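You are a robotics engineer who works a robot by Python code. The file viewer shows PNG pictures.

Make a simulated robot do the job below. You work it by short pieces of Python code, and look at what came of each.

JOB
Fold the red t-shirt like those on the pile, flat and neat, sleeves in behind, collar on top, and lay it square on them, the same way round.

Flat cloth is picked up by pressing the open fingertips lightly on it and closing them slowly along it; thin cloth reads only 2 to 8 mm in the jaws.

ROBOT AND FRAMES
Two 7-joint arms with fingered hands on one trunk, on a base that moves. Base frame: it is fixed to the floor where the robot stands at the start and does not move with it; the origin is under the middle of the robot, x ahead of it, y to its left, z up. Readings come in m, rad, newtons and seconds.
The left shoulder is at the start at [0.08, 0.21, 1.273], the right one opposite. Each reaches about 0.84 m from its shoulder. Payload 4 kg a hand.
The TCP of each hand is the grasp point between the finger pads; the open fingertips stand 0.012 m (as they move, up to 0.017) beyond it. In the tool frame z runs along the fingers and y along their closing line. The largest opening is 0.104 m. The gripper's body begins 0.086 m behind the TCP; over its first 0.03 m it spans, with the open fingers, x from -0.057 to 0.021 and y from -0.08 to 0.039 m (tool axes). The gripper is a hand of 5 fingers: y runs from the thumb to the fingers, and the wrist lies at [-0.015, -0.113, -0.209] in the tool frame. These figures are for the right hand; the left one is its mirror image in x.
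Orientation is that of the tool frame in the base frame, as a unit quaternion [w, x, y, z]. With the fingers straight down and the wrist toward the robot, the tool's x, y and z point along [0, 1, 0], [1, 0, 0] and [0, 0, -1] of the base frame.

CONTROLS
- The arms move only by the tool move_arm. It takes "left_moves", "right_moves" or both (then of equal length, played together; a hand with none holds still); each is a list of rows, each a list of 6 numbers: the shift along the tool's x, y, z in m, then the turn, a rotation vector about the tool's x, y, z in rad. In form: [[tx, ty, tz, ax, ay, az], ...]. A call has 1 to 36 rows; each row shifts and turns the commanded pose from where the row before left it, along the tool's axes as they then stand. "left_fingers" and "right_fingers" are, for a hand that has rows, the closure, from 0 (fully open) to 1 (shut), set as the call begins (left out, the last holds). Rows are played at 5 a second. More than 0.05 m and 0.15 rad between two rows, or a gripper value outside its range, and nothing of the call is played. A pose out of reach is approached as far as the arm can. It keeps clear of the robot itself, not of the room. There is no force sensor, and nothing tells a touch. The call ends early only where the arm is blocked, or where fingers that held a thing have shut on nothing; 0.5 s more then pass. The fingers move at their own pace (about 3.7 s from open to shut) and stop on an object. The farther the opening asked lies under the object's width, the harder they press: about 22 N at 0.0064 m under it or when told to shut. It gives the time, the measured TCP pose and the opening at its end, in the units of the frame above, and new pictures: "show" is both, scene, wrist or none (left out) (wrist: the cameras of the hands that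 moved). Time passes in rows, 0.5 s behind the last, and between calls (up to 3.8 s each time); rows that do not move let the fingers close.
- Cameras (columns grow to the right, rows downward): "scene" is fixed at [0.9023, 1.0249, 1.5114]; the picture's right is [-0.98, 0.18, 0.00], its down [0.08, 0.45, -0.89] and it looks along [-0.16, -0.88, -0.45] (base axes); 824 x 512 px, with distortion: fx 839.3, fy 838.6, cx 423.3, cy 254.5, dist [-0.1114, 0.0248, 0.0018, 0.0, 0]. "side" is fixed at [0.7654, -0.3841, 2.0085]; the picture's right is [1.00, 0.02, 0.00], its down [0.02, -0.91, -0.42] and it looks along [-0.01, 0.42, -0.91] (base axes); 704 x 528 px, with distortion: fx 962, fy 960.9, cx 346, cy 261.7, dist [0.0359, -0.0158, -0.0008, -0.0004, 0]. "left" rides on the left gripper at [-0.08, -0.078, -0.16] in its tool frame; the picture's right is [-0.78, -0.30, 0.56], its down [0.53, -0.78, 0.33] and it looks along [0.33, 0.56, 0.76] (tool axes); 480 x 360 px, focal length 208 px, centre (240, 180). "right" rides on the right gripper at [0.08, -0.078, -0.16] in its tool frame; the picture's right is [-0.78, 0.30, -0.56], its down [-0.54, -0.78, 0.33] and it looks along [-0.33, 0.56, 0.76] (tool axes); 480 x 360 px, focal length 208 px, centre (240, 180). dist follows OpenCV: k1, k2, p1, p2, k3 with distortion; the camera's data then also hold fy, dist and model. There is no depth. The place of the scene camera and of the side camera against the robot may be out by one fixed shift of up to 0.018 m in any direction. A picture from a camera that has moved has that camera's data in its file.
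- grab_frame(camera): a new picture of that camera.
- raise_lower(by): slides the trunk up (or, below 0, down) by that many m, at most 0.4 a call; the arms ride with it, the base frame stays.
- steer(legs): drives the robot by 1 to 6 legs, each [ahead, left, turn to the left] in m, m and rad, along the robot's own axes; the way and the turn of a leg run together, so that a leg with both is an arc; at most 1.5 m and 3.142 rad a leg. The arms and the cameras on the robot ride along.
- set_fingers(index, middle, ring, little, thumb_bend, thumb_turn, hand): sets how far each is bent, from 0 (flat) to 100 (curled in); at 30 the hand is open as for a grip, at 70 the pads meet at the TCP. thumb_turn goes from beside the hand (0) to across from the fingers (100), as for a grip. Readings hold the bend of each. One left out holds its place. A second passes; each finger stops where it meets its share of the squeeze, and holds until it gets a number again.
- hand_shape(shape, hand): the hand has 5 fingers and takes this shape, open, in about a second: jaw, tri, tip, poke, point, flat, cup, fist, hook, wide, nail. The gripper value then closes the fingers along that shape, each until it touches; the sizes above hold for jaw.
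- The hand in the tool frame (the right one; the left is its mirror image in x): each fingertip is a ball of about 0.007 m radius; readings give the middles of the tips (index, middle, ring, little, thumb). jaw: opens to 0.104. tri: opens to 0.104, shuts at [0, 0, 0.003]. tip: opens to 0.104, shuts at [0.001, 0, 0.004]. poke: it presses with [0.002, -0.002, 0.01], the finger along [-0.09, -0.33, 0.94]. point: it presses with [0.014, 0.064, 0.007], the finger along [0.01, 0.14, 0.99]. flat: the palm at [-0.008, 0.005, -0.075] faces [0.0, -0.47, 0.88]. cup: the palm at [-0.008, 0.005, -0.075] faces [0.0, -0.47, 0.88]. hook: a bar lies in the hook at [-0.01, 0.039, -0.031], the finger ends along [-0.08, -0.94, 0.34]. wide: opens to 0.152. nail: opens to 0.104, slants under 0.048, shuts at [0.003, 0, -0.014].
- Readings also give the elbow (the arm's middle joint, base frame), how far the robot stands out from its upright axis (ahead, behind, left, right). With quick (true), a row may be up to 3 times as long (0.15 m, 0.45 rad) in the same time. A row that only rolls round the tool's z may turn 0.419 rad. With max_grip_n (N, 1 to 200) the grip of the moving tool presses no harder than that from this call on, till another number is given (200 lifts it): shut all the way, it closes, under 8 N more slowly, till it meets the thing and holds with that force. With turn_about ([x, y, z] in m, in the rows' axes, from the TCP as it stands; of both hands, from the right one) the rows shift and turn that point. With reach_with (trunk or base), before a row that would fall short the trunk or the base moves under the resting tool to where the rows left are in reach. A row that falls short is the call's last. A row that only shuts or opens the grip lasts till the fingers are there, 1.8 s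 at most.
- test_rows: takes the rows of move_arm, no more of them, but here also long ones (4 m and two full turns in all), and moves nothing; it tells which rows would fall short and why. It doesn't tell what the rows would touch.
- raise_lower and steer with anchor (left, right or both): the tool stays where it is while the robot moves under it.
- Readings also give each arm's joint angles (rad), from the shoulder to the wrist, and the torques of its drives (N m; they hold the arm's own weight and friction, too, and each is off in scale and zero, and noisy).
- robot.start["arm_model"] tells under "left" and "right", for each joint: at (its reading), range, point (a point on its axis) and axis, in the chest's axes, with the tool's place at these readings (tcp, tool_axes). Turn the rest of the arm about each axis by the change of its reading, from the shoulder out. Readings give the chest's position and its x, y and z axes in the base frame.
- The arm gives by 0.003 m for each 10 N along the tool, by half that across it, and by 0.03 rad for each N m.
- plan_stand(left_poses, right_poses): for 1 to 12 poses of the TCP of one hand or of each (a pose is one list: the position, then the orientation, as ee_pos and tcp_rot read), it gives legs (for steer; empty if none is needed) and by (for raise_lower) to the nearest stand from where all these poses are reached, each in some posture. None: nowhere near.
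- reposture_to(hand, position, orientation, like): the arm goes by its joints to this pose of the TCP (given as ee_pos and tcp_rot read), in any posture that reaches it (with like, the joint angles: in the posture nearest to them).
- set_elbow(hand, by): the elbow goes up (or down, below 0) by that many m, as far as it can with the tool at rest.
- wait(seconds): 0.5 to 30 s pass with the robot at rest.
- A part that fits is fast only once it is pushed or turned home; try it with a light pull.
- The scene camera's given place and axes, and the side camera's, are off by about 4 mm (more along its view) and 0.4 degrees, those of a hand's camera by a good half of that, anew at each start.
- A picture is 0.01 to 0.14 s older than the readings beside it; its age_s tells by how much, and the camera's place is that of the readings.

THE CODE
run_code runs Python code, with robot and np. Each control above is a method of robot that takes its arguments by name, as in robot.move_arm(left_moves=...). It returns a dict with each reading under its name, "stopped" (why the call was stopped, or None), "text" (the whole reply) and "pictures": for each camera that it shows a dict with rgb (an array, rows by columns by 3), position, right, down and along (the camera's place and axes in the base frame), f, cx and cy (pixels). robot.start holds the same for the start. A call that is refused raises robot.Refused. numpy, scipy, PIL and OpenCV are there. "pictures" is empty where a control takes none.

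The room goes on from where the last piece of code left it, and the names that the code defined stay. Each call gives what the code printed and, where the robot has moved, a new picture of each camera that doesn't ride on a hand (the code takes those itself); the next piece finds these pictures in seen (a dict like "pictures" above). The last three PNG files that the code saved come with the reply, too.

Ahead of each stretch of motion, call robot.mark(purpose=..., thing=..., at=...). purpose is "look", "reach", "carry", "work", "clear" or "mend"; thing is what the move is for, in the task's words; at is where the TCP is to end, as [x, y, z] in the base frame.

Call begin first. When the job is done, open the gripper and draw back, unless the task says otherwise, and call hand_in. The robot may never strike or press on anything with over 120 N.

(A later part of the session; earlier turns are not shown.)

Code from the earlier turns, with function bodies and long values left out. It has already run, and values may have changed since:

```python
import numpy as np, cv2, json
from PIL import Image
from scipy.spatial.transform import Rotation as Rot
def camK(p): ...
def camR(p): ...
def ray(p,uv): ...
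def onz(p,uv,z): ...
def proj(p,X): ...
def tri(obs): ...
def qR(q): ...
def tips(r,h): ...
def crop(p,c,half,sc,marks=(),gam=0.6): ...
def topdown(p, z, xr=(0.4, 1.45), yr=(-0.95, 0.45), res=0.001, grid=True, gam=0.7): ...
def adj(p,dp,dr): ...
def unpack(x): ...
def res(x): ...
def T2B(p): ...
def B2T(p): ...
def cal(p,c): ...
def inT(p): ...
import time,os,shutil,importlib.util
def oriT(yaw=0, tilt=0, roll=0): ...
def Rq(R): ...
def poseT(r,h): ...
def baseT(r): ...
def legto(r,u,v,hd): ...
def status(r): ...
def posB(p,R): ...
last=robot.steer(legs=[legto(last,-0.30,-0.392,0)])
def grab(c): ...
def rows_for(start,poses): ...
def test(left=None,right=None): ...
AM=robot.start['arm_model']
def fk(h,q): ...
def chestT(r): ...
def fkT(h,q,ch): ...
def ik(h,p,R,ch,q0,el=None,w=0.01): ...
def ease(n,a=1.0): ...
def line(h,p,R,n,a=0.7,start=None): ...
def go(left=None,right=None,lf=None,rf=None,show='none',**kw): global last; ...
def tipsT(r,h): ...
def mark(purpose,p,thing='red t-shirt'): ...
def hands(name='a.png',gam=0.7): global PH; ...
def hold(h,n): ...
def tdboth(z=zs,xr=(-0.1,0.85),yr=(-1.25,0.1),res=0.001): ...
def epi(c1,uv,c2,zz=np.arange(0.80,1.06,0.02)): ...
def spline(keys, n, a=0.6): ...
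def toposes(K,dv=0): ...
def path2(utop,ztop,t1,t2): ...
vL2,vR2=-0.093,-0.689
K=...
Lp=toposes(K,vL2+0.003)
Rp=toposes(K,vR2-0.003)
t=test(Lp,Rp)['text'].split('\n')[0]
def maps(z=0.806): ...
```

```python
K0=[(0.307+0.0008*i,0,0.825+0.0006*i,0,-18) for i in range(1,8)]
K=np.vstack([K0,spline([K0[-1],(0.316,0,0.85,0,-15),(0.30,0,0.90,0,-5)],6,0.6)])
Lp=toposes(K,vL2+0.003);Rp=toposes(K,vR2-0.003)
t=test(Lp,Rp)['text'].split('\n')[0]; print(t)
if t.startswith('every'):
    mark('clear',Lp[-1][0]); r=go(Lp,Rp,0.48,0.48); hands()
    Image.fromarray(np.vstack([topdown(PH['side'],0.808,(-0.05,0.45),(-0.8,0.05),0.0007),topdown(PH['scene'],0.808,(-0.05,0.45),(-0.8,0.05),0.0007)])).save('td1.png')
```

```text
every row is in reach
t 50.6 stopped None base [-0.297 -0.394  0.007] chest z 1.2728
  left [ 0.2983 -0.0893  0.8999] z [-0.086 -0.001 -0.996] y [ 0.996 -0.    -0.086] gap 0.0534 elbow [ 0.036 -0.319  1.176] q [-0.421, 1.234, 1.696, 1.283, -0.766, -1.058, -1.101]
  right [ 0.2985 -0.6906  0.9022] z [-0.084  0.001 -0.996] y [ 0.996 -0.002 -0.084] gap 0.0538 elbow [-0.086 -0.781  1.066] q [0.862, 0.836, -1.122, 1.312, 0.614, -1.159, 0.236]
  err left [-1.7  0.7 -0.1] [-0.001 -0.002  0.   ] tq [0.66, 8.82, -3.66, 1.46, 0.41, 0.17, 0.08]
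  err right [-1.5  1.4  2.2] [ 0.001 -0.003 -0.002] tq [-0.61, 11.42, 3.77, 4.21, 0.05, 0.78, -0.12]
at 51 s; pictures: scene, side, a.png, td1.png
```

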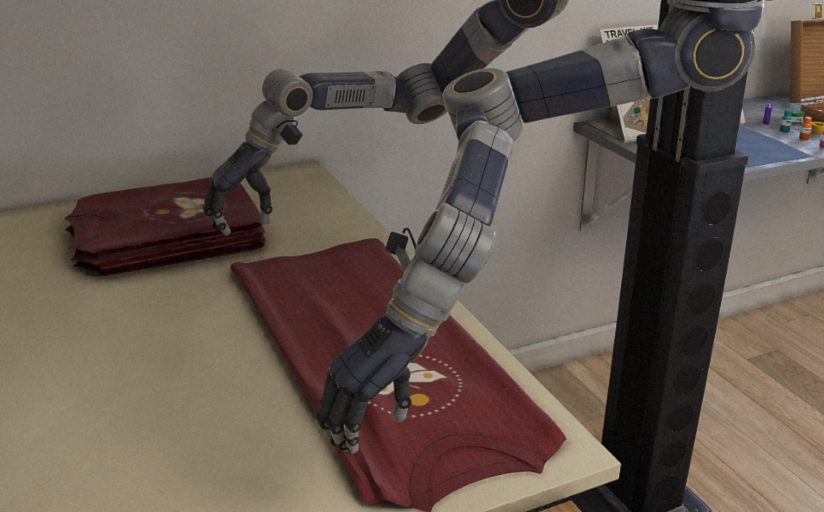

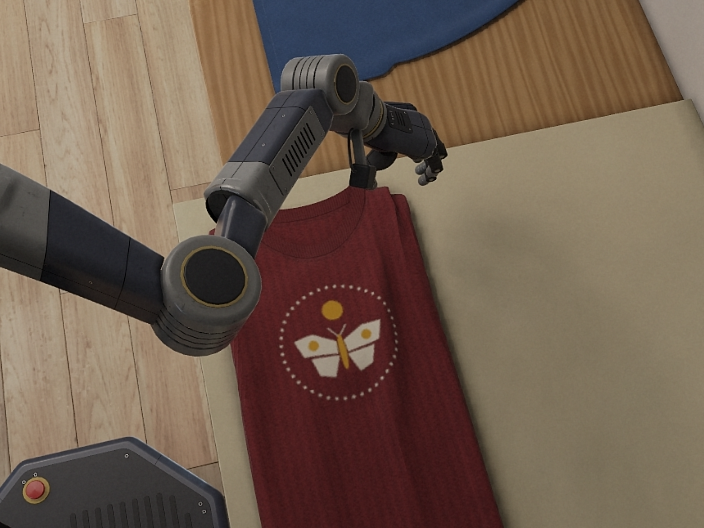

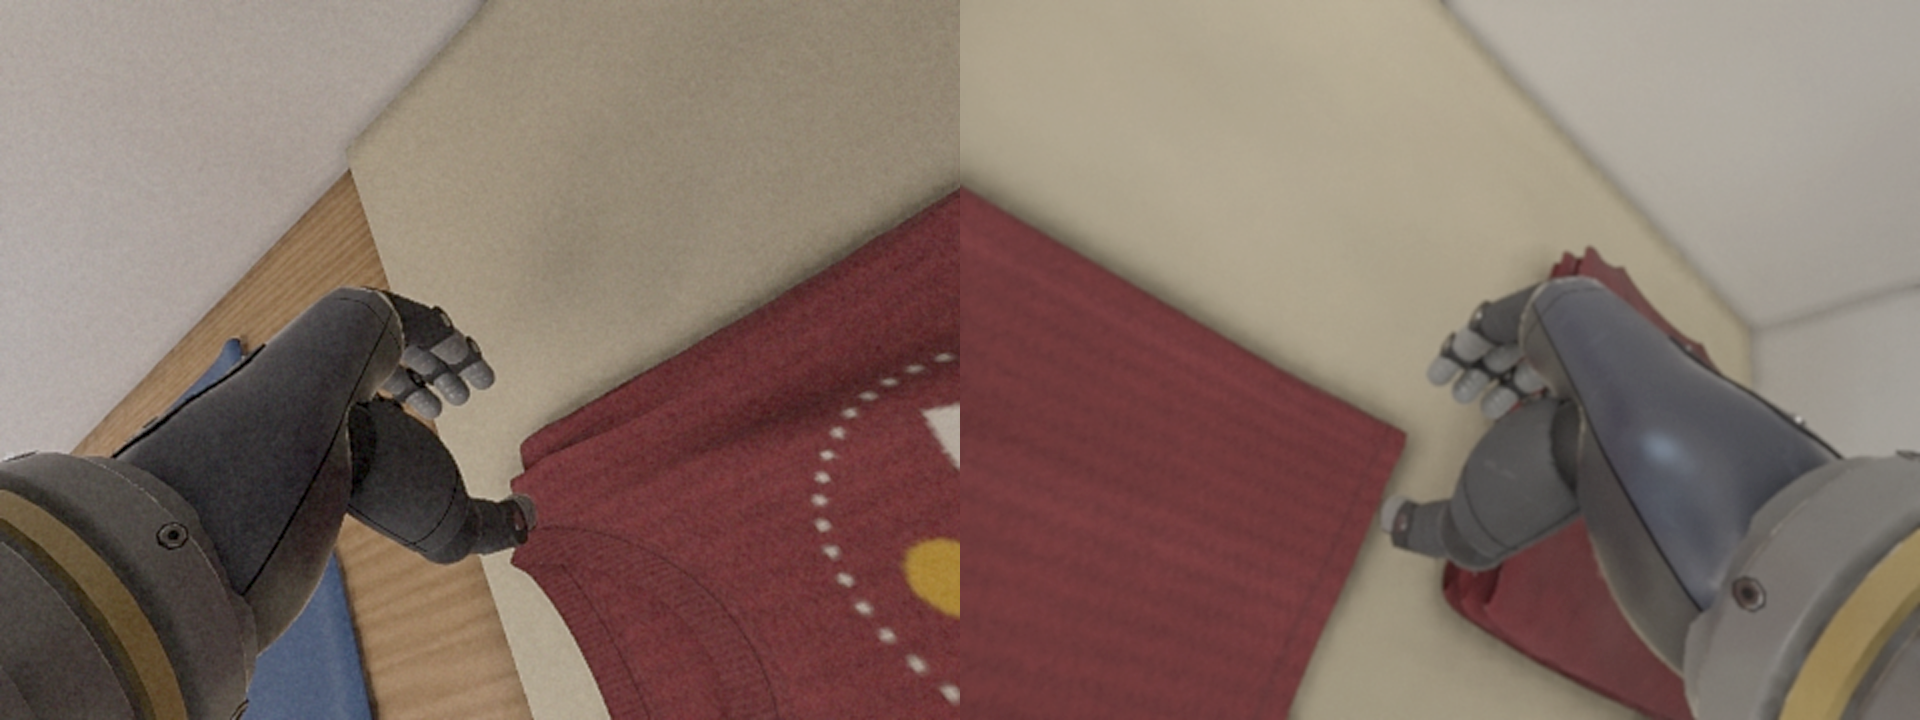

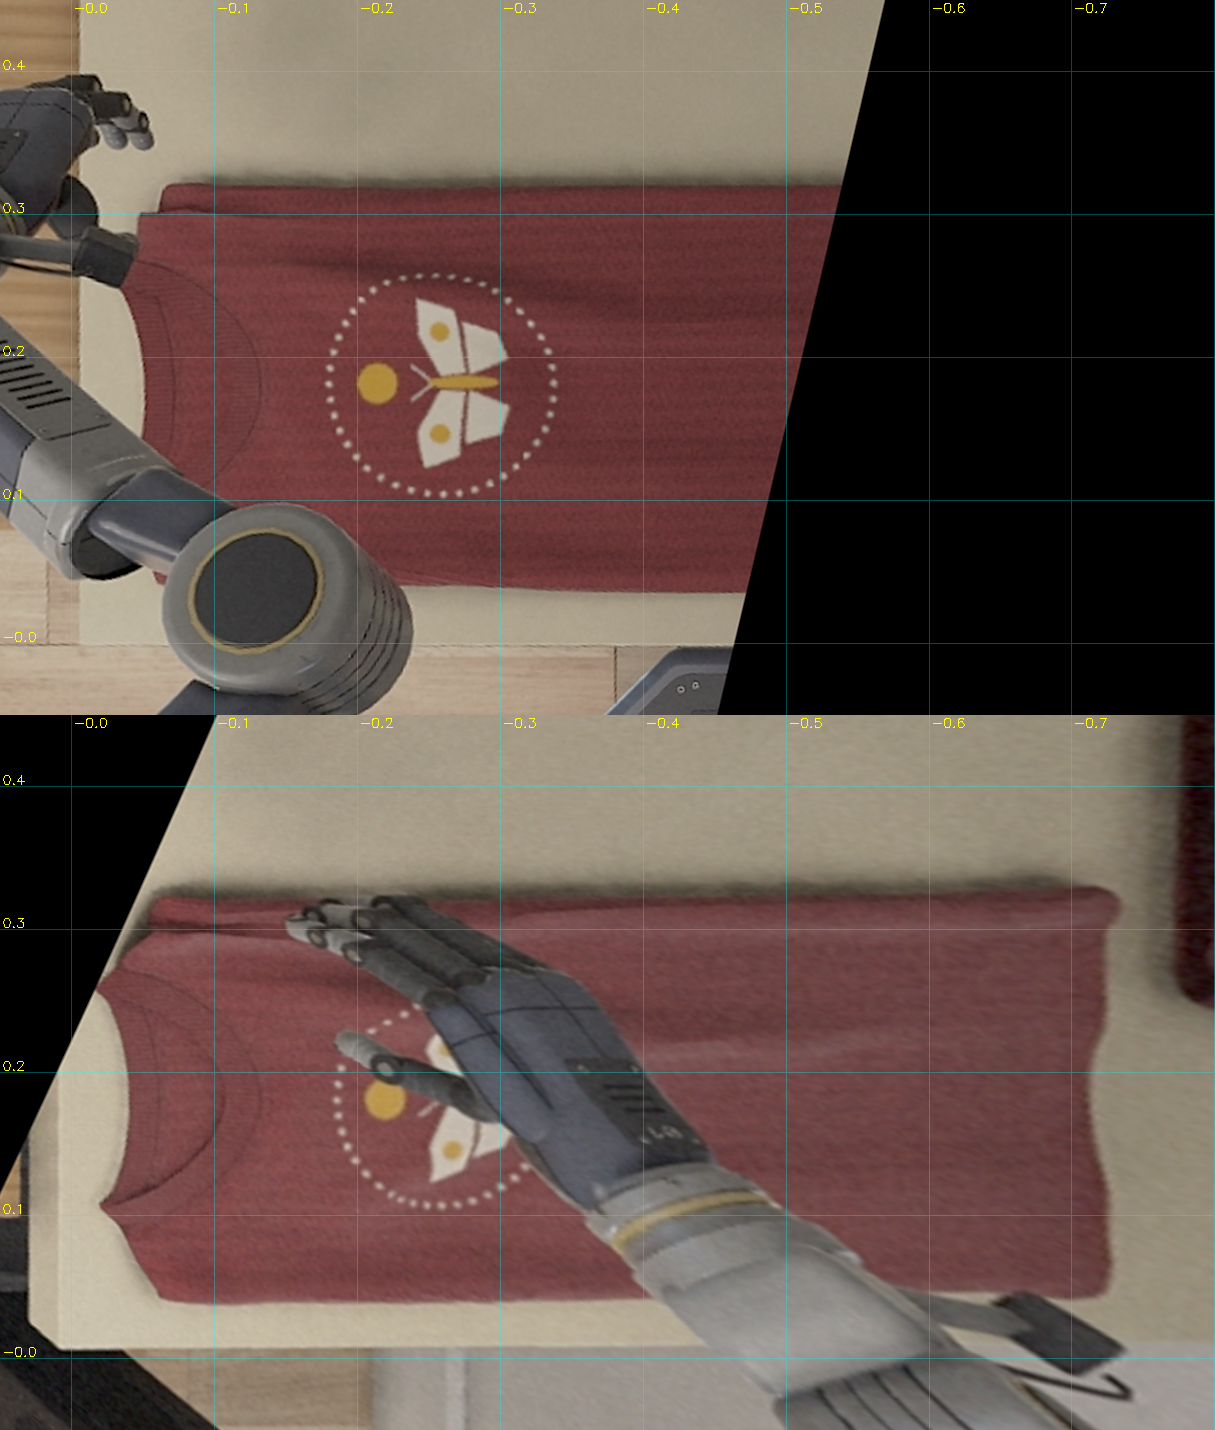

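```python
def rod(a,t):
    Kx=np.array([[0,-a[2],a[1]],[a[2],0,-a[0]],[-a[1],a[0],0]]); return np.eye(3)+np.sin(t)*Kx+(1-np.cos(t))*Kx@Kx
MD={}
for h in AM:
    m=AM[h]; A=np.array(m['tool_axes']).T;u,s,vt=np.linalg.svd(A); ax=np.array(m['axis']);ax/=np.linalg.norm(ax,axis=1,keepdims=True)
    MD[h]=(ax,np.array(m['point']),np.array(m['at']),np.array(m['tcp']),u@vt,np.array(m['range']))
def fkj(h,q):
    ax,pt,at,tcp,A,rg=MD[h]; R=np.eye(3);t=np.zeros(3);ps=np.zeros((7,3));as_=np.zeros((7,3))
    for i in range(7):
        ps[i]=R@pt[i]+t; as_[i]=R@ax[i]; Ri=rod(ax[i],q[i]-at[i]); t=t+R@(pt[i]-Ri@pt[i]); R=R@Ri
    p=R@tcp+t; return p,R@A,ps,np.vstack([np.cross(as_,p-ps).T,as_.T])
def chest(u,v,hd,z=1.273):
    R=Rot.from_euler('z',hd,degrees=True).as_matrix(); return np.array([u,v,z])+R@np.array([0.007,-0.004,0]),R
def track(h,q,poses,ch):
    out=[];q=np.array(q,float)
    for p,R in poses:
        pc=ch[1].T@(np.array(p)-ch[0]);Rc=ch[1].T@R
        for it in range(12):
            a,A,ps,J=fkj(h,q); e=np.r_[pc-a,Rot.from_matrix(Rc@A.T).as_rotvec()]
            if np.linalg.norm(e)<3e-4:break
            dq=J.T@np.linalg.solve(J@J.T+1e-4*np.eye(6),e); q=q+dq*min(1,0.15/np.abs(dq).max())
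        out.append((q.copy(),ch[0]+ps@ch[1].T,np.linalg.norm(e[:3]),ch[0]+ch[1]@a,ch[1]@A))
    return out
def segd(a,b,c,d):
    s=np.linspace(0,1,7)[:,None];X=a+(b-a)*s;Y=c+(d-c)*s
    return np.linalg.norm(X[:,None]-Y[None],axis=2).min()
def segs(h,o):
    ps=o[1];sg=1 if h=='right' else -1
    return [(ps[1],ps[3]),(ps[3],ps[5]),(ps[5],o[3]+o[4]@np.array([0,-0.03,-0.1]))]
def report(oL,oR,ch,step=1,pr=True):
    res=[]
    for i,(a,b) in enumerate(zip(oL,oR)):
        lim=[min((o[0]-MD[h][5][:,0]).min(),(MD[h][5][:,1]-o[0]).min()) for h,o in(('left',a),('right',b))]
        d=min(segd(*s,*t) for s in segs('left',a) for t in segs('right',b))
        col=min(segd(*s,ch[0]+[0,0,0.05],ch[0]-[0,0,0.5]) for h,o in(('left',a),('right',b)) for s in segs(h,o))
        res.append((lim[0],lim[1],d,col,b[1][:,1].min(),min(a[1][3,2],b[1][3,2]),max(a[2],b[2])))
        if pr and (i%step==0 or i==len(oL)-1): print(i,'L',a[0].round(2),a[1][3].round(2),'R',b[0].round(2),b[1][3].round(2),np.round(res[-1],2))
    return np.array(res)
print(chestT(last)[0],chest(*baseT(last)[:2],np.degrees(baseT(last)[2]))[0])
# pile: views so far
Image.fromarray(np.hstack([topdown(PH['scene'],0.849,(0.15,0.68),(-1.2,-0.7),0.0006),topdown(PH['scene'],0.803,(0.15,0.68),(-1.2,-0.7),0.0006)])).save('td1.png')
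Image.fromarray(np.hstack([crop(PH['scene'],(110,235),55,8),crop(PH['right'],(290,290),55,8)])).save('a.png')
```

```text
[-0.29087451 -0.39662309  1.2728    ] [-0.2903545  -0.39777003  1.273     ]
at 51 s; pictures: td1.png, a.png
```

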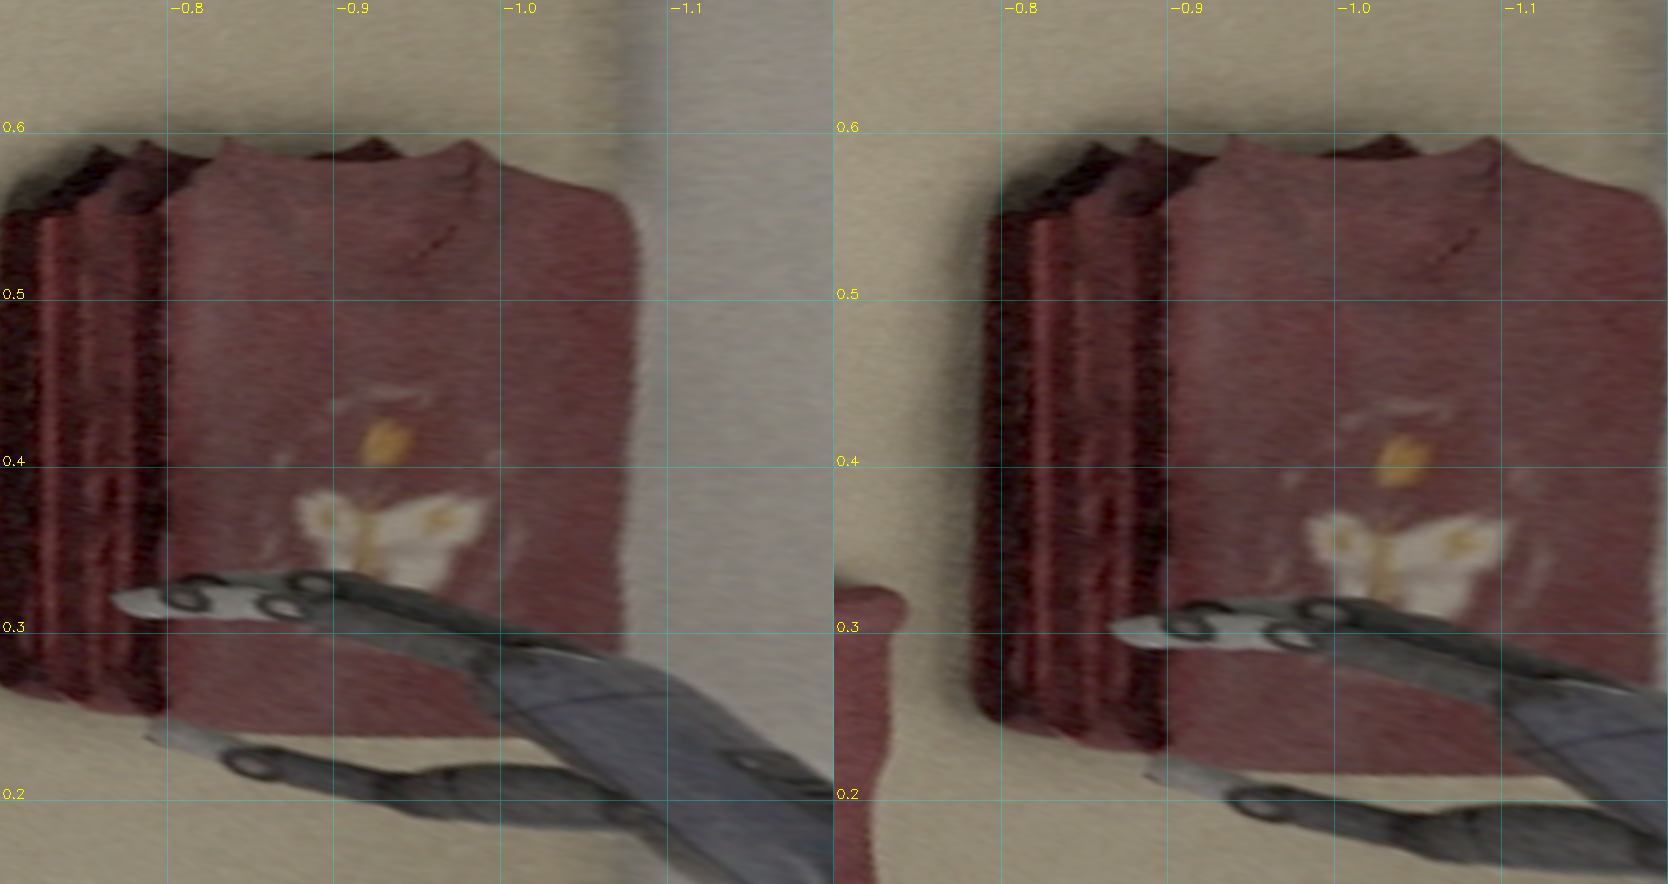

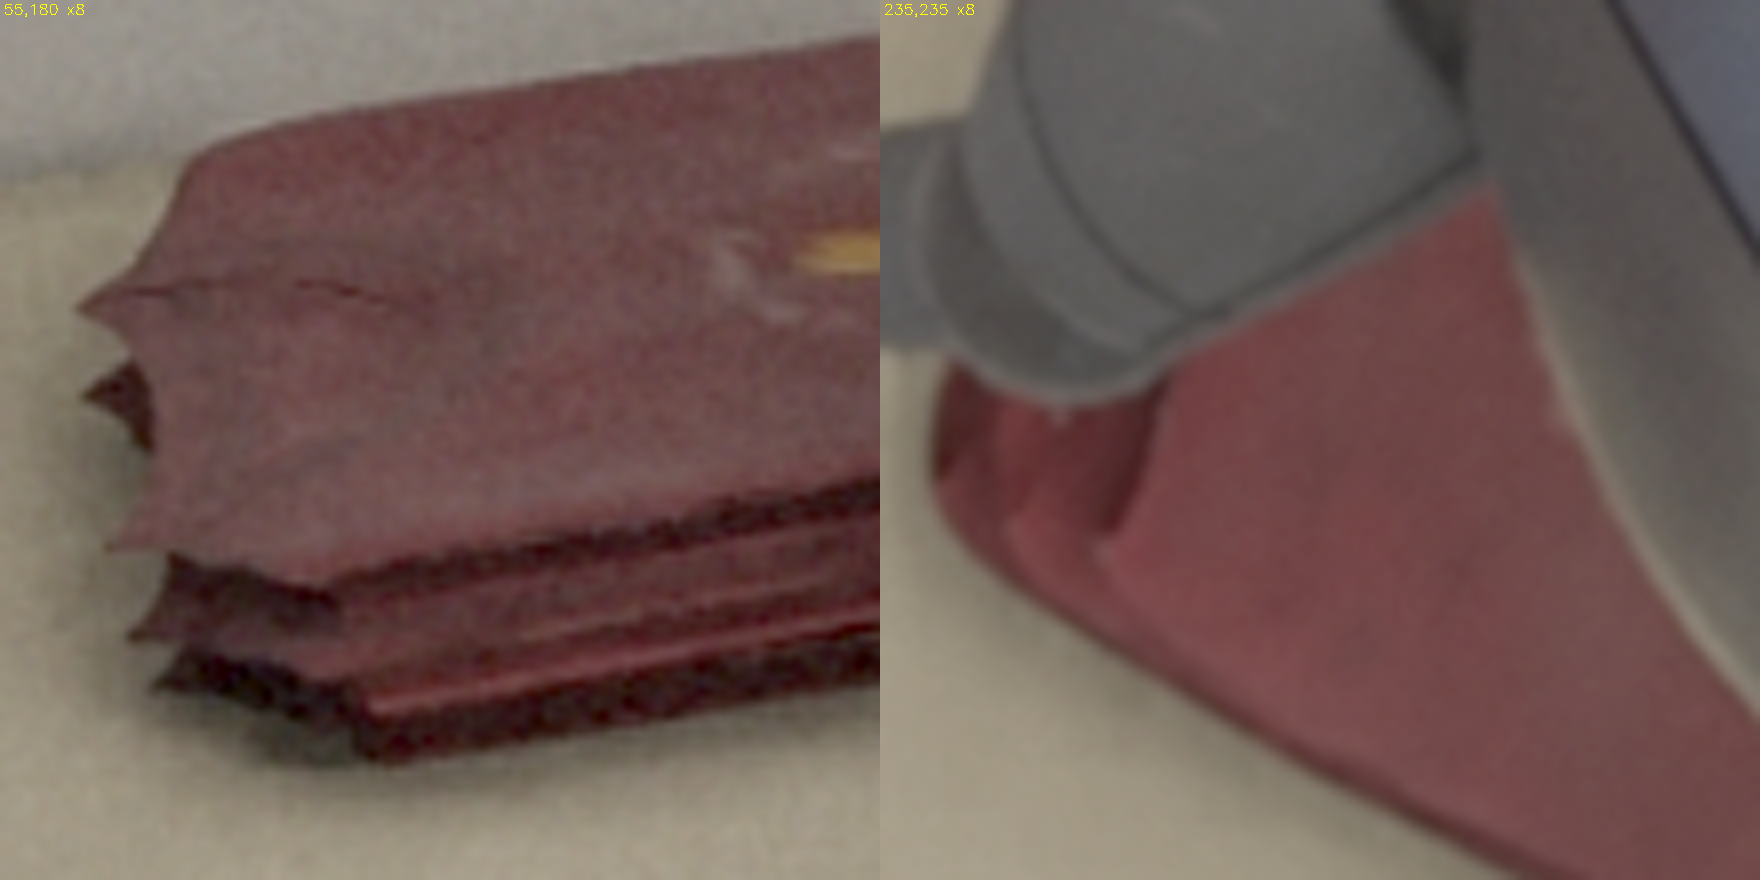

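```python
HS=0.1135
def pair(K,hs=HS):
    Lp=[];Rp=[]
    for k in K:
        a=np.radians(k[3]); l=np.array([-np.sin(a),np.cos(a),0])*hs; R=oriT(*k[3:])
        Lp.append((np.array(k[:3])+l,R));Rp.append((np.array(k[:3])-l,R))
    return Lp,Rp
def lin(a,b,n): return [np.array(a,float)+(np.array(b,float)-np.array(a,float))*s for s in np.arange(1,n+1)/n]
def carryK(k,G,S):
    # pose that rides with the base from G to S
    a=np.radians(S[2]-G[2]); R=Rot.from_euler('z',a).as_matrix()[:2,:2]
    p=R@(np.array(k[:2])-G[:2])+S[:2]; return (p[0],p[1],k[2],k[3]+S[2]-G[2],k[4])
def sim3(G,S,by,tilt0,qL=None,qR=None,pr=False,n=10):
    chG=chest(*G); q0={h:np.array(last[h+'_joint angles']) for h in('left','right')}
    grasp=(0.1795,-0.388,0.815,90,0); pre=(0.1795,-0.388,0.88,90,0)
    Lg,Rg=pair([pre]); A={}
    for h,g,qq in(('left',Lg[0],qL),('right',Rg[0],qR)):
        p,R,_,_=fkj(h,q0[h]); st=(chG[0]+chG[1]@p,chG[1]@R)
        A[h]=track(h,q0[h],line(h,*g,n,0,start=st),chG)
        if qq is not None: A[h]=[track(h,ik(h,g[0],g[1],chG,np.array(qq))[0],[g],chG)[0]]*n
    out=[]
    if pr:print('approach')
    out.append(report(A['left'],A['right'],chG,3,pr))
    top=(0.1795,-0.388,1.235-by,90,tilt0*0.6)
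    Lp,Rp=pair(lin(pre,grasp,2)+lin(grasp,top,n)); oL=track('left',A['left'][-1][0],Lp,chG);oR=track('right',A['right'][-1][0],Rp,chG)
    if pr:print('lift')
    out.append(report(oL,oR,chG,3,pr))
    chS=chest(*S,z=1.273+by); k=carryK((*top[:2],1.235,*top[3:]),G,S); st=(0.63,-0.932,1.225,0,tilt0); en=(0.26,-0.932,0.88,0,22)
    if pr: print('carry from',np.round(k,2))
    Lp,Rp=pair(lin(k,st,n)); oL=track('left',oL[-1][0],Lp,chS);oR=track('right',oR[-1][0],Rp,chS)
    out.append(report(oL,oR,chS,3,pr))
    if pr:print('lay')
    Lp,Rp=pair(lin(st,en,n)); oL=track('left',oL[-1][0],Lp,chS);oR=track('right',oR[-1][0],Rp,chS)
    out.append(report(oL,oR,chS,3,pr))
    return np.array([np.r_[o[:,:6].min(0),o[:,6].max()] for o in out])
np.set_printoptions(linewidth=200,suppress=True)
print('cols: limL limR armdist column wall elbowz err')
print(sim3((-0.25,-0.65,30),(-0.19,-0.78,0),0.15,30,pr=True).round(2))
print(sim3((-0.25,-0.65,30),(-0.19,-0.78,0),0.15,30,qL=[0.8,0.8,-1.2,1.5,0.6,-1,0.9],pr=True).round(2))
```

```text
cols: limL limR armdist column wall elbowz err
approach
0 L [-0.56  1.23  1.75  1.41 -0.77 -0.99 -1.  ] [ 0.   -0.46  1.18] R [ 0.84  0.83 -1.14  1.32  0.66 -1.13  0.17] [ 0.13 -0.88  1.07] [ 0.82  0.87  0.35  0.22 -0.88  1.07  0.  ]
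3 L [-0.96  1.28  1.93  1.66 -0.92 -0.72 -0.57] [-0.03 -0.57  1.19] R [ 0.73  0.84 -1.17  1.28  0.81 -1.06 -0.06] [ 0.14 -0.85  1.07] [ 0.64  0.94  0.24  0.18 -0.85  1.07  0.  ]
6 L [-1.25  1.44  2.13  1.72 -1.57 -0.44  0.34] [-0.07 -0.64  1.24] R [ 0.56  0.88 -1.18  1.17  1.   -1.   -0.33] [ 0.16 -0.82  1.08] [ 0.44  1.    0.16  0.13 -0.82  1.08  0.  ]
9 L [-1.57  1.32  2.02  1.61 -1.96 -0.83  1.27] [-0.15 -0.69  1.21] R [ 0.34  0.94 -1.14  0.97  1.21 -0.98 -0.66] [ 0.17 -0.77  1.09] [ 0.3   0.94  0.14  0.07 -0.79  1.09  0.  ]
lift
0 L [-1.56  1.25  2.06  1.54 -1.94 -0.8   1.33] [-0.15 -0.68  1.19] R [ 0.31  0.91 -1.14  0.89  1.23 -0.92 -0.74] [ 0.16 -0.76  1.08] [ 0.31  0.85  0.16  0.07 -0.79  1.08  0.  ]
3 L [-1.61  1.25  2.01  1.56 -2.   -0.86  1.38] [-0.16 -0.69  1.19] R [ 0.37  0.89 -1.13  0.97  1.24 -0.92 -0.74] [ 0.16 -0.77  1.08] [ 0.26  0.94  0.16  0.06 -0.79  1.08  0.  ]
6 L [-1.69  1.35  1.87  1.67 -2.13 -0.98  1.36] [-0.18 -0.71  1.21] R [ 0.46  0.94 -1.09  1.17  1.26 -1.01 -0.65] [ 0.17 -0.79  1.09] [ 0.18  1.    0.15  0.04 -0.79  1.09  0.  ]
9 L [-1.75  1.44  1.71  1.73 -2.29 -1.1   1.32] [-0.2  -0.72  1.24] R [ 0.5   1.02 -1.02  1.29  1.32 -1.08 -0.57] [ 0.18 -0.8   1.11] [ 0.12  0.93  0.14  0.04 -0.8   1.11  0.  ]
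11 L [-1.77  1.49  1.6   1.73 -2.4  -1.17  1.28] [-0.2  -0.72  1.25] R [ 0.51  1.08 -0.97  1.34  1.37 -1.11 -0.53] [ 0.19 -0.81  1.12] [ 0.1   0.89  0.14  0.04 -0.81  1.12  0.  ]
carry from [ 0.31 -0.77  1.24 60.   18.  ]
0 L [-1.69  1.49  1.6   1.68 -2.38 -1.06  1.21] [-0.16 -0.87  1.4 ] R [ 0.54  1.08 -0.95  1.31  1.33 -1.07 -0.5 ] [ 0.11 -1.14  1.27] [ 0.17  0.94  0.13  0.05 -1.14  1.27  0.  ]
3 L [-1.43  1.49  1.64  1.47 -2.31 -0.71  1.  ] [-0.08 -0.87  1.4 ] R [ 0.57  1.08 -0.92  1.18  1.18 -0.9  -0.38] [ 0.1  -1.15  1.27] [ 0.44  1.08  0.13  0.1  -1.15  1.27  0.  ]
6 L [-1.09  1.52  1.71  1.12 -2.26 -0.42  0.77] [ 0.01 -0.85  1.41] R [ 0.54  1.11 -0.9   1.02  0.94 -0.71 -0.14] [ 0.11 -1.14  1.28] [ 0.6   0.98  0.19  0.16 -1.14  1.28  0.  ]
9 L [-0.57  1.45  1.65  0.32 -2.3  -0.36  0.76] [ 0.13 -0.75  1.39] R [ 0.41  1.17 -0.86  0.76  0.53 -0.55  0.26] [ 0.14 -1.12  1.3 ] [ 0.29  0.72  0.23  0.22 -1.12  1.3   0.  ]
lay
0 L [-0.74  1.44  1.81  0.62 -2.23 -0.21  0.58] [ 0.1  -0.79  1.39] R [ 0.51  1.03 -0.88  0.96  0.42 -0.6   0.33] [ 0.11 -1.13  1.26] [ 0.59  0.93  0.23  0.2  -1.13  1.26  0.  ]
3 L [-1.03  1.39  2.09  1.06 -2.17  0.1   0.48] [ 0.03 -0.84  1.38] R [ 0.79  0.6  -0.99  1.34  0.23 -0.6   0.3 ] [-0.   -1.12  1.17] [ 0.47  1.08  0.21  0.17 -1.12  1.17  0.  ]
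6 L [-1.35  1.1   2.1   1.2  -1.78  0.14  0.49] [-0.06 -0.84  1.3 ] R [ 1.39  0.14 -1.31  1.47  0.34 -0.45 -0.23] [-0.12 -1.03  1.13] [ 0.46  0.47  0.17  0.12 -1.06  1.13  0.  ]
9 L [-1.52  0.98  2.43  1.11 -1.32  0.4   0.08] [-0.1  -0.83  1.27] R [ 1.4  -0.34 -0.65  1.38  1.04 -0.6  -1.6 ] [-0.14 -0.88  1.15] [ 0.14  0.47  0.1   0.08 -1.06  1.15  0.  ]
[[ 0.3   0.87  0.14  0.07 -0.88  1.07  0.  ]
 [ 0.1   0.75  0.14  0.04 -0.81  1.08  0.  ]
 [ 0.17  0.72  0.12  0.05 -1.15  1.27  0.  ]
 [ 0.14  0.28  0.1   0.08 -1.13  1.13  0.  ]]
approach
0 L [-0.48  0.28 -0.31  1.61 -0.59 -1.99  1.61] [-0.22 -0.42  0.98] R [ 0.84  0.83 -1.14  1.32  0.66 -1.13  0.17] [ 0.13 -0.88  1.07] [ 0.02  0.87  0.31  0.22 -0.88  0.98  0.  ]
3 L [-0.48  0.28 -0.31  1.61 -0.59 -1.99  1.61] [-0.22 -0.42  0.98] R [ 0.73  0.84 -1.17  1.28  0.81 -1.06 -0.06] [ 0.14 -0.85  1.07] [ 0.02  0.94  0.28  0.22 -0.85  0.98  0.  ]
6 L [-0.48  0.28 -0.31  1.61 -0.59 -1.99  1.61] [-0.22 -0.42  0.98] R [ 0.56  0.88 -1.18  1.17  1.   -1.   -0.33] [ 0.16 -0.82  1.08] [ 0.02  1.    0.26  0.22 -0.82  0.98  0.  ]
9 L [-0.48  0.28 -0.31  1.61 -0.59 -1.99  1.61] [-0.22 -0.42  0.98] R [ 0.34  0.94 -1.14  0.97  1.21 -0.98 -0.66] [ 0.17 -0.77  1.09] [ 0.02  0.94  0.23  0.22 -0.79  0.98  0.  ]
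lift
0 L [-0.49  0.24 -0.31  1.54 -0.58 -1.9   1.67] [-0.23 -0.42  0.98] R [ 0.31  0.91 -1.14  0.89  1.23 -0.92 -0.74] [ 0.16 -0.76  1.08] [ 0.11  0.85  0.22  0.22 -0.79  0.98  0.  ]
3 L [-0.5   0.27 -0.33  1.56 -0.64 -1.97  1.66] [-0.22 -0.42  0.98] R [ 0.37  0.89 -1.13  0.97  1.24 -0.92 -0.74] [ 0.16 -0.77  1.08] [ 0.04  0.94  0.22  0.22 -0.79  0.98  0.  ]
6 L [-0.53  0.39 -0.38  1.67 -0.77 -2.19  1.5 ] [-0.18 -0.42  0.99] R [ 0.46  0.94 -1.09  1.17  1.26 -1.01 -0.65] [ 0.17 -0.79  1.09] [-0.18  1.    0.23  0.22 -0.79  0.99  0.  ]
9 L [-0.52  0.56 -0.46  1.73 -0.92 -2.37  1.28] [-0.14 -0.42  1.01] R [ 0.5   1.02 -1.02  1.29  1.32 -1.08 -0.57] [ 0.18 -0.8   1.11] [-0.36  0.93  0.23  0.22 -0.8   1.01  0.  ]
11 L [-0.51  0.7  -0.52  1.73 -1.02 -2.47  1.11] [-0.1  -0.42  1.03] R [ 0.51  1.08 -0.97  1.34  1.37 -1.11 -0.53] [ 0.19 -0.81  1.12] [-0.47  0.89  0.23  0.22 -0.81  1.03  0.  ]
carry from [ 0.31 -0.77  1.24 60.   18.  ]
0 L [-0.48  0.71 -0.5   1.68 -0.94 -2.33  1.11] [ 0.06 -0.65  1.18] R [ 0.54  1.08 -0.95  1.31  1.33 -1.07 -0.5 ] [ 0.11 -1.14  1.27] [-0.32  0.94  0.23  0.22 -1.14  1.18  0.  ]
3 L [-0.38  0.78 -0.47  1.47 -0.73 -1.86  1.05] [ 0.08 -0.64  1.2 ] R [ 0.57  1.08 -0.92  1.18  1.18 -0.9  -0.38] [ 0.1  -1.15  1.27] [ 0.15  1.08  0.23  0.23 -1.15  1.2   0.  ]
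6 L [-0.3   0.93 -0.45  1.12 -0.54 -1.34  0.97] [ 0.12 -0.63  1.23] R [ 0.54  1.11 -0.9   1.02  0.94 -0.71 -0.14] [ 0.11 -1.14  1.28] [ 0.67  0.98  0.23  0.23 -1.14  1.23  0.  ]
9 L [-0.34  1.3  -0.44  0.32 -0.38 -0.63  0.89] [ 0.16 -0.66  1.32] R [ 0.41  1.17 -0.86  0.76  0.53 -0.55  0.26] [ 0.14 -1.12  1.3 ] [ 0.29  0.72  0.23  0.23 -1.12  1.3   0.  ]
lay
0 L [-0.3   1.1  -0.45  0.62 -0.39 -0.75  0.88] [ 0.14 -0.64  1.27] R [ 0.51  1.03 -0.88  0.96  0.42 -0.6   0.33] [ 0.11 -1.13  1.26] [ 0.59  0.93  0.23  0.23 -1.13  1.26  0.  ]
3 L [-0.26  0.67 -0.51  1.06 -0.55 -0.87  1.  ] [ 0.06 -0.61  1.18] R [ 0.79  0.6  -0.99  1.34  0.23 -0.6   0.3 ] [-0.   -1.12  1.17] [ 1.03  1.08  0.23  0.23 -1.12  1.17  0.  ]
6 L [-0.27  0.33 -0.58  1.2  -0.8  -0.87  1.23] [-0.02 -0.58  1.13] R [ 1.39  0.14 -1.31  1.47  0.34 -0.45 -0.23] [-0.12 -1.03  1.13] [ 1.14  0.47  0.23  0.23 -1.06  1.13  0.  ]
9 L [-0.34  0.11 -0.65  1.11 -1.1  -0.87  1.63] [-0.09 -0.57  1.12] R [ 1.4  -0.34 -0.65  1.38  1.04 -0.6  -1.6 ] [-0.14 -0.88  1.15] [ 1.07  0.47  0.21  0.12 -1.06  1.12  0.  ]
[[ 0.02  0.87  0.23  0.22 -0.88  0.98  0.  ]
 [-0.47  0.75  0.22  0.22 -0.81  0.98  0.  ]
 [-0.32  0.72  0.23  0.22 -1.15  1.18  0.  ]
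 [ 0.59  0.28  0.21  0.12 -1.13  1.12  0.  ]]
at 51 s; pictures: none, as the robot has not moved
```

```python
def swivel_family(h,q,pose,ch,step=0.08,nmax=80):
    fam=[];rg=MD[h][5]
    q=track(h,q,[pose],ch)[0][0]
    for sg in(1,-1):
        qq=q.copy();prev=None;br=[]
        for i in range(nmax):
            J=fkj(h,qq)[3];nv=np.linalg.svd(J)[2][-1]
            if prev is None: nv=nv*sg*np.sign(nv[0])
            elif nv@prev<0: nv=-nv
            prev=nv; o=track(h,qq+nv*step,[pose],ch)[0];qq=o[0]
            m=min((qq-rg[:,0]).min(),(rg[:,1]-qq).min())
            if m<-0.6:break
            br.append((qq,o[1][3],m))
        fam+= br[::-1] if sg==1 else br
    return fam
for G in[(-0.25,-0.65,30),(-0.22,-0.68,45),(-0.2,-0.72,55)]:
    chG=chest(*G);Lg,Rg=pair([(0.1795,-0.388,0.88,90,0)])
    q=ik('left',*Lg[0],chG,np.array([0.5,0.8,-1.2,1.5,-0.6,-1.5,1.5]))[0]
    print(G)
    for qq,e,m in swivel_family('left',q,Lg[0],chG)[::7]: print('  ',qq.round(2),e.round(2),round(m,2))
```

```text
(-0.25, -0.65, 30)
   [-0.76  1.88 -3.16  1.61  2.11 -0.73  2.74] [-0.01 -0.49  1.38] -0.59
   [-0.51  1.85 -2.86  1.61  1.8  -0.95  2.86] [ 0.   -0.42  1.37] -0.29
   [-0.26  1.74 -2.55  1.61  1.53 -1.21  2.89] [-0.   -0.34  1.34] 0.02
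   [-0.05  1.54 -2.26  1.61  1.27 -1.49  2.84] [-0.02 -0.28  1.28] 0.16
   [ 0.1   1.3  -2.01  1.61  0.99 -1.75  2.72] [-0.06 -0.24  1.2 ] 0.25
   [ 0.2   1.04 -1.78  1.61  0.66 -1.96  2.52] [-0.1  -0.24  1.13] 0.05
   [ 0.22  0.79 -1.55  1.61  0.31 -2.07  2.27] [-0.14 -0.27  1.06] -0.07
   [ 0.17  0.56 -1.29  1.61 -0.03 -2.11  2.02] [-0.17 -0.31  1.02] -0.1
   [-0.01  0.39 -0.95  1.61 -0.32 -2.07  1.8 ] [-0.2  -0.36  0.99] -0.07
   [-0.3   0.3  -0.55  1.61 -0.51 -2.02  1.66] [-0.21 -0.4   0.98] -0.01
   [-0.68  0.27 -0.07  1.61 -0.66 -1.96  1.56] [-0.22 -0.44  0.98] 0.05
   [-1.02  0.28  0.34  1.61 -0.78 -1.9   1.49] [-0.23 -0.47  0.98] 0.11
   [-1.34  0.34  0.76  1.61 -0.91 -1.81  1.41] [-0.23 -0.5   0.99] 0.2
   [-1.59  0.49  1.16  1.61 -1.09 -1.66  1.31] [-0.23 -0.55  1.  ] 0.27
   [-1.7   0.73  1.5   1.61 -1.34 -1.42  1.22] [-0.22 -0.62  1.05] 0.17
   [-1.68  1.02  1.76  1.61 -1.61 -1.13  1.2 ] [-0.19 -0.67  1.12] 0.19
   [-1.59  1.29  2.    1.61 -1.92 -0.86  1.26] [-0.16 -0.69  1.2 ] 0.28
   [-1.46  1.5   2.21  1.61 -2.28 -0.65  1.44] [-0.12 -0.68  1.26] 0.36
   [-1.34  1.64  2.39  1.61 -2.68 -0.53  1.7 ] [-0.09 -0.65  1.31] 0.18
   [-1.22  1.73  2.55  1.61 -3.1  -0.49  2.01] [-0.06 -0.62  1.34] -0.23
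(-0.22, -0.68, 45)
   [-0.87  1.86 -3.15  1.54  2.05 -0.73  2.63] [-0.03 -0.5   1.38] -0.59
   [-0.63  1.83 -2.84  1.54  1.74 -0.95  2.73] [-0.03 -0.42  1.37] -0.28
   [-0.39  1.72 -2.53  1.54  1.47 -1.21  2.74] [-0.04 -0.35  1.33] 0.04
   [-0.2   1.53 -2.23  1.54  1.19 -1.47  2.68] [-0.07 -0.29  1.27] 0.33
   [-0.05  1.29 -1.96  1.54  0.9  -1.72  2.54] [-0.1  -0.27  1.2 ] 0.29
   [ 0.02  1.03 -1.72  1.54  0.58 -1.9   2.34] [-0.14 -0.27  1.12] 0.11
   [ 0.03  0.78 -1.46  1.54  0.23 -1.99  2.09] [-0.18 -0.31  1.06] 0.01
   [-0.06  0.57 -1.16  1.54 -0.1  -2.01  1.85] [-0.2  -0.36  1.02] 0.0
   [-0.31  0.41 -0.74  1.54 -0.39 -1.96  1.64] [-0.22 -0.41  0.99] 0.05
   [-0.61  0.34 -0.32  1.54 -0.57 -1.9   1.52] [-0.23 -0.45  0.98] 0.11
   [-0.94  0.33  0.09  1.54 -0.7  -1.84  1.43] [-0.23 -0.49  0.98] 0.17
   [-1.26  0.36  0.52  1.54 -0.84 -1.76  1.35] [-0.23 -0.52  0.99] 0.25
   [-1.54  0.46  0.93  1.54 -1.01 -1.64  1.26] [-0.23 -0.57  1.  ] 0.33
   [-1.72  0.66  1.31  1.54 -1.23 -1.44  1.16] [-0.22 -0.63  1.03] 0.15
   [-1.76  0.93  1.62  1.54 -1.49 -1.18  1.1 ] [-0.19 -0.68  1.09] 0.11
   [-1.7   1.2   1.88  1.54 -1.79 -0.9   1.13] [-0.15 -0.71  1.17] 0.16
   [-1.6   1.42  2.11  1.54 -2.15 -0.68  1.26] [-0.11 -0.7   1.24] 0.27
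   [-1.48  1.58  2.3   1.54 -2.55 -0.54  1.5 ] [-0.09 -0.68  1.29] 0.26
   [-1.37  1.69  2.47  1.54 -2.96 -0.48  1.79] [-0.07 -0.65  1.32] -0.1
(-0.2, -0.72, 55)
   [-0.87  1.85 -3.13  1.48  1.95 -0.71  2.55] [-0.04 -0.51  1.38] -0.57
   [-0.63  1.81 -2.81  1.48  1.64 -0.94  2.62] [-0.05 -0.43  1.36] -0.25
   [-0.4   1.69 -2.49  1.48  1.37 -1.19  2.6 ] [-0.08 -0.37  1.33] 0.08
   [-0.22  1.5  -2.19  1.48  1.1  -1.45  2.51] [-0.11 -0.32  1.26] 0.38
   [-0.09  1.26 -1.91  1.48  0.8  -1.67  2.35] [-0.15 -0.3   1.19] 0.34
   [-0.03  1.   -1.65  1.48  0.47 -1.82  2.14] [-0.19 -0.32  1.11] 0.19
   [-0.05  0.76 -1.37  1.48  0.14 -1.89  1.9 ] [-0.21 -0.36  1.05] 0.11
   [-0.2   0.54 -0.98  1.48 -0.21 -1.89  1.65] [-0.23 -0.42  1.01] 0.12
   [-0.45  0.42 -0.58  1.48 -0.43 -1.84  1.49] [-0.23 -0.47  0.99] 0.17
   [-0.75  0.38 -0.17  1.48 -0.6  -1.77  1.37] [-0.23 -0.51  0.99] 0.23
   [-1.07  0.38  0.26  1.48 -0.74 -1.7   1.28] [-0.23 -0.55  0.99] 0.31
   [-1.37  0.44  0.68  1.48 -0.89 -1.6   1.19] [-0.22 -0.59  1.  ] 0.4
   [-1.6   0.58  1.08  1.48 -1.09 -1.45  1.09] [-0.21 -0.64  1.02] 0.26
   [-1.72  0.81  1.44  1.48 -1.34 -1.23  1.  ] [-0.18 -0.7   1.07] 0.15
   [-1.71  1.08  1.73  1.48 -1.62 -0.96  0.97] [-0.14 -0.73  1.13] 0.15
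   [-1.63  1.33  1.99  1.48 -1.95 -0.71  1.05] [-0.1  -0.73  1.21] 0.23
   [-1.53  1.51  2.2   1.48 -2.34 -0.53  1.24] [-0.08 -0.71  1.27] 0.34
   [-1.43  1.63  2.37  1.48 -2.76 -0.45  1.52] [-0.06 -0.68  1.3 ] 0.1
   [-1.33  1.71  2.53  1.48 -3.18 -0.42  1.83] [-0.05 -0.65  1.33] -0.32
at 51 s; pictures: none, as the robot has not moved
```

```python
def sim4(G,S,by,tilt0,qL,qR,tiltL=15,pr=False,n=6,ztop=1.225):
    chG=chest(*G)
    grasp=(0.1795,-0.388,0.815,90,0); out=[]
    top=(0.1795,-0.388,ztop-by,90,tiltL)
    Lp,Rp=pair([grasp]+lin(grasp,top,3)); oL=track('left',qL,Lp,chG);oR=track('right',qR,Rp,chG)
    if pr:print('lift')
    out.append(report(oL,oR,chG,1,pr))
    chS=chest(*S,z=1.273+by); k=carryK((*top[:2],ztop,*top[3:]),G,S); st=(0.63,-0.932,1.225,0,tilt0); en=(0.26,-0.932,0.88,0,22)
    if pr: print('carry from',np.round(k,2))
    Lp,Rp=pair([k]+lin(k,st,n)); oL=track('left',oL[-1][0],Lp,chS);oR=track('right',oR[-1][0],Rp,chS)
    out.append(report(oL,oR,chS,2,pr))
    if pr:print('lay')
    Lp,Rp=pair(lin(st,en,n+2)); oL=track('left',oL[-1][0],Lp,chS);oR=track('right',oR[-1][0],Rp,chS)
    out.append(report(oL,oR,chS,1,pr))
    return np.array([np.r_[o[:,:6].min(0),o[:,6].max()] for o in out])
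def score(M):
    m=M.min(0); return min(m[0]/0.25,m[1]/0.25,(m[2]-0.11)/0.06,(m[3]-0.11)/0.05,(m[4]+1.135)/0.06,(m[5]-0.9)/0.05)-100*max(0,M[:,6].max()-0.001)
def qs(G,a,b):
    chG=chest(*G);Lg,Rg=pair([(0.1795,-0.388,0.815,90,0)])
    qL0=np.array([-0.05,1.29,-1.96,1.54,0.9,-1.72,2.54])+a*np.array([-0.11,0.25,-0.25,0,0.31,0.22,0.17])
    qR0=np.array([0.4,0.9,-1.14,1.1,1.1,-1.0,-0.5])+b*np.array([0.0,0.2,-0.4,0,0.3,0,0])
    return track('left',qL0,[Lg[0]]*2,chG)[-1][0],track('right',qR0,[Rg[0]]*2,chG)[-1][0]
lo=np.array([-0.32,-0.80,30,-0.28,-0.85,-8,0.0,20,-1.5,-2.5,0]);hi=np.array([-0.17,-0.55,60,-0.17,-0.68,15,0.19,40,1.5,1.0,30])
def ev(x,pr=False):
    G=tuple(x[:3]);S_=tuple(x[3:6]);qL,qR=qs(G,x[8],x[9]); M=sim4(G,S_,x[6],x[7],qL,qR,x[10],pr); return score(M),M
rng=np.random.default_rng(0);t0=time.time();pop=[]
mu=(lo+hi)/2;sd=(hi-lo)/3
while time.time()-t0<50:
    X=np.clip(mu+sd*rng.standard_normal((40,len(lo))),lo,hi); pop+=[(ev(x)[0],x) for x in X]; pop.sort(key=lambda a:-a[0]);pop=pop[:12]
    E=np.array([p[1] for p in pop]);mu=E.mean(0);sd=E.std(0)*1.1+(hi-lo)*0.02
for s,x in pop[:5]:print(round(s,2),x.round(2))
print(ev(pop[0][1],True)[1].round(2))
```

```text
1.23 [-0.22 -0.8  50.17 -0.17 -0.71 -4.54  0.17 34.12  0.12 -1.93  0.  ]
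1.22 [-0.23 -0.8  49.01 -0.17 -0.71 -7.95  0.17 31.92  0.16 -1.91  0.  ]
1.22 [-0.22 -0.8  49.3  -0.17 -0.73 -8.    0.19 21.72  0.07 -2.5   0.  ]
1.22 [-0.2  -0.8  54.15 -0.17 -0.71 -5.25  0.17 29.48  0.18 -2.5   0.63]
1.22 [-0.21 -0.8  51.71 -0.17 -0.73 -8.    0.18 20.    0.12 -2.06  0.  ]
lift
0 L [ 0.02  1.25 -2.11  1.25  0.83 -1.35  2.3 ] [-0.16 -0.37  1.19] R [ 0.18  0.75 -0.44  0.74  0.72 -0.93 -0.75] [ 0.15 -0.76  1.04] [ 0.45  0.7   0.22  0.23 -0.87  1.04  0.  ]
1 L [ 0.08  1.42 -2.03  1.43  0.92 -1.48  2.26] [-0.17 -0.35  1.24] R [ 0.22  0.78 -0.45  0.96  0.67 -1.14 -0.61] [ 0.16 -0.76  1.05] [ 0.53  0.87  0.22  0.23 -0.87  1.05  0.  ]
2 L [ 0.13  1.57 -1.91  1.54  1.04 -1.59  2.2 ] [-0.18 -0.34  1.28] R [ 0.23  0.88 -0.44  1.08  0.67 -1.33 -0.5 ] [ 0.18 -0.75  1.07] [ 0.41  0.68  0.23  0.23 -0.87  1.07  0.  ]
3 L [ 0.16  1.73 -1.78  1.59  1.17 -1.7   2.11] [-0.19 -0.34  1.32] R [ 0.23  1.01 -0.42  1.13  0.69 -1.49 -0.43] [ 0.2  -0.73  1.1 ] [ 0.31  0.52  0.23  0.23 -0.87  1.1   0.  ]
carry from [ 0.4  -0.8   1.23 35.29  0.  ]
0 L [ 0.16  1.73 -1.78  1.59  1.17 -1.7   2.11] [ 0.22 -0.47  1.5 ] R [ 0.23  1.01 -0.42  1.13  0.69 -1.49 -0.43] [ 0.13 -1.02  1.27] [ 0.31  0.52  0.23  0.23 -1.02  1.27  0.  ]
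2 L [ 0.04  1.71 -1.9   1.31  0.96 -1.49  1.87] [ 0.22 -0.51  1.5 ] R [ 0.27  0.99 -0.34  1.04  0.66 -1.21 -0.43] [ 0.12 -1.02  1.27] [ 0.46  0.79  0.23  0.23 -1.03  1.27  0.  ]
4 L [-0.08  1.63 -2.01  0.98  0.75 -1.16  1.72] [ 0.23 -0.54  1.47] R [ 0.28  0.99 -0.28  0.91  0.62 -0.89 -0.41] [ 0.12 -1.02  1.27] [ 0.54  0.87  0.23  0.23 -1.05  1.27  0.  ]
6 L [-0.28  1.46 -2.06  0.39  0.6  -0.68  1.61] [ 0.21 -0.6   1.43] R [ 0.24  1.02 -0.23  0.69  0.54 -0.49 -0.36] [ 0.13 -1.01  1.28] [ 0.36  0.65  0.23  0.23 -1.06  1.28  0.  ]
lay
0 L [-0.2   1.46 -2.12  0.67  0.49 -0.83  1.82] [ 0.22 -0.58  1.43] R [ 0.29  0.82 -0.24  0.92  0.5  -0.54 -0.34] [ 0.09 -1.01  1.23] [ 0.45  0.88  0.23  0.23 -1.06  1.23  0.  ]
1 L [-0.17  1.42 -2.15  0.84  0.41 -0.94  1.96] [ 0.22 -0.57  1.42] R [ 0.34  0.64 -0.25  1.08  0.5  -0.56 -0.37] [ 0.04 -1.01  1.2 ] [ 0.41  1.05  0.23  0.23 -1.06  1.2   0.  ]
2 L [-0.16  1.36 -2.18  0.95  0.35 -1.04  2.07] [ 0.22 -0.57  1.4 ] R [ 0.4   0.48 -0.27  1.2   0.53 -0.55 -0.45] [-0.   -0.99  1.17] [ 0.38  1.16  0.23  0.23 -1.06  1.17  0.  ]
3 L [-0.18  1.29 -2.21  1.02  0.3  -1.13  2.16] [ 0.21 -0.57  1.38] R [ 0.47  0.32 -0.29  1.28  0.61 -0.53 -0.58] [-0.04 -0.98  1.16] [ 0.35  1.24  0.23  0.23 -1.06  1.16  0.  ]
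4 L [-0.21  1.19 -2.24  1.04  0.26 -1.2   2.24] [ 0.2  -0.58  1.35] R [ 0.56  0.18 -0.3   1.31  0.73 -0.5  -0.77] [-0.08 -0.96  1.15] [ 0.33  1.25  0.23  0.23 -1.06  1.15  0.  ]
5 L [-0.27  1.09 -2.25  1.03  0.23 -1.25  2.32] [ 0.19 -0.59  1.32] R [ 0.64  0.06 -0.29  1.31  0.9  -0.49 -1.03] [-0.11 -0.94  1.15] [ 0.31  1.21  0.23  0.22 -1.06  1.15  0.  ]
6 L [-0.34  0.98 -2.25  0.97  0.21 -1.28  2.39] [ 0.17 -0.61  1.29] R [ 0.7  -0.04 -0.25  1.28  1.1  -0.51 -1.33] [-0.13 -0.91  1.15] [ 0.31  1.11  0.23  0.2  -1.06  1.15  0.  ]
7 L [-0.45  0.86 -2.23  0.87  0.2  -1.29  2.45] [ 0.14 -0.62  1.26] R [ 0.74 -0.12 -0.18  1.2   1.28 -0.56 -1.62] [-0.14 -0.9   1.15] [ 0.33  1.04  0.22  0.18 -1.06  1.15  0.  ]
[[ 0.31  0.52  0.22  0.23 -0.87  1.04  0.  ]
 [ 0.31  0.52  0.23  0.23 -1.06  1.27  0.  ]
 [ 0.31  0.88  0.22  0.18 -1.06  1.15  0.  ]]
at 51 s; pictures: none, as the robot has not moved
```

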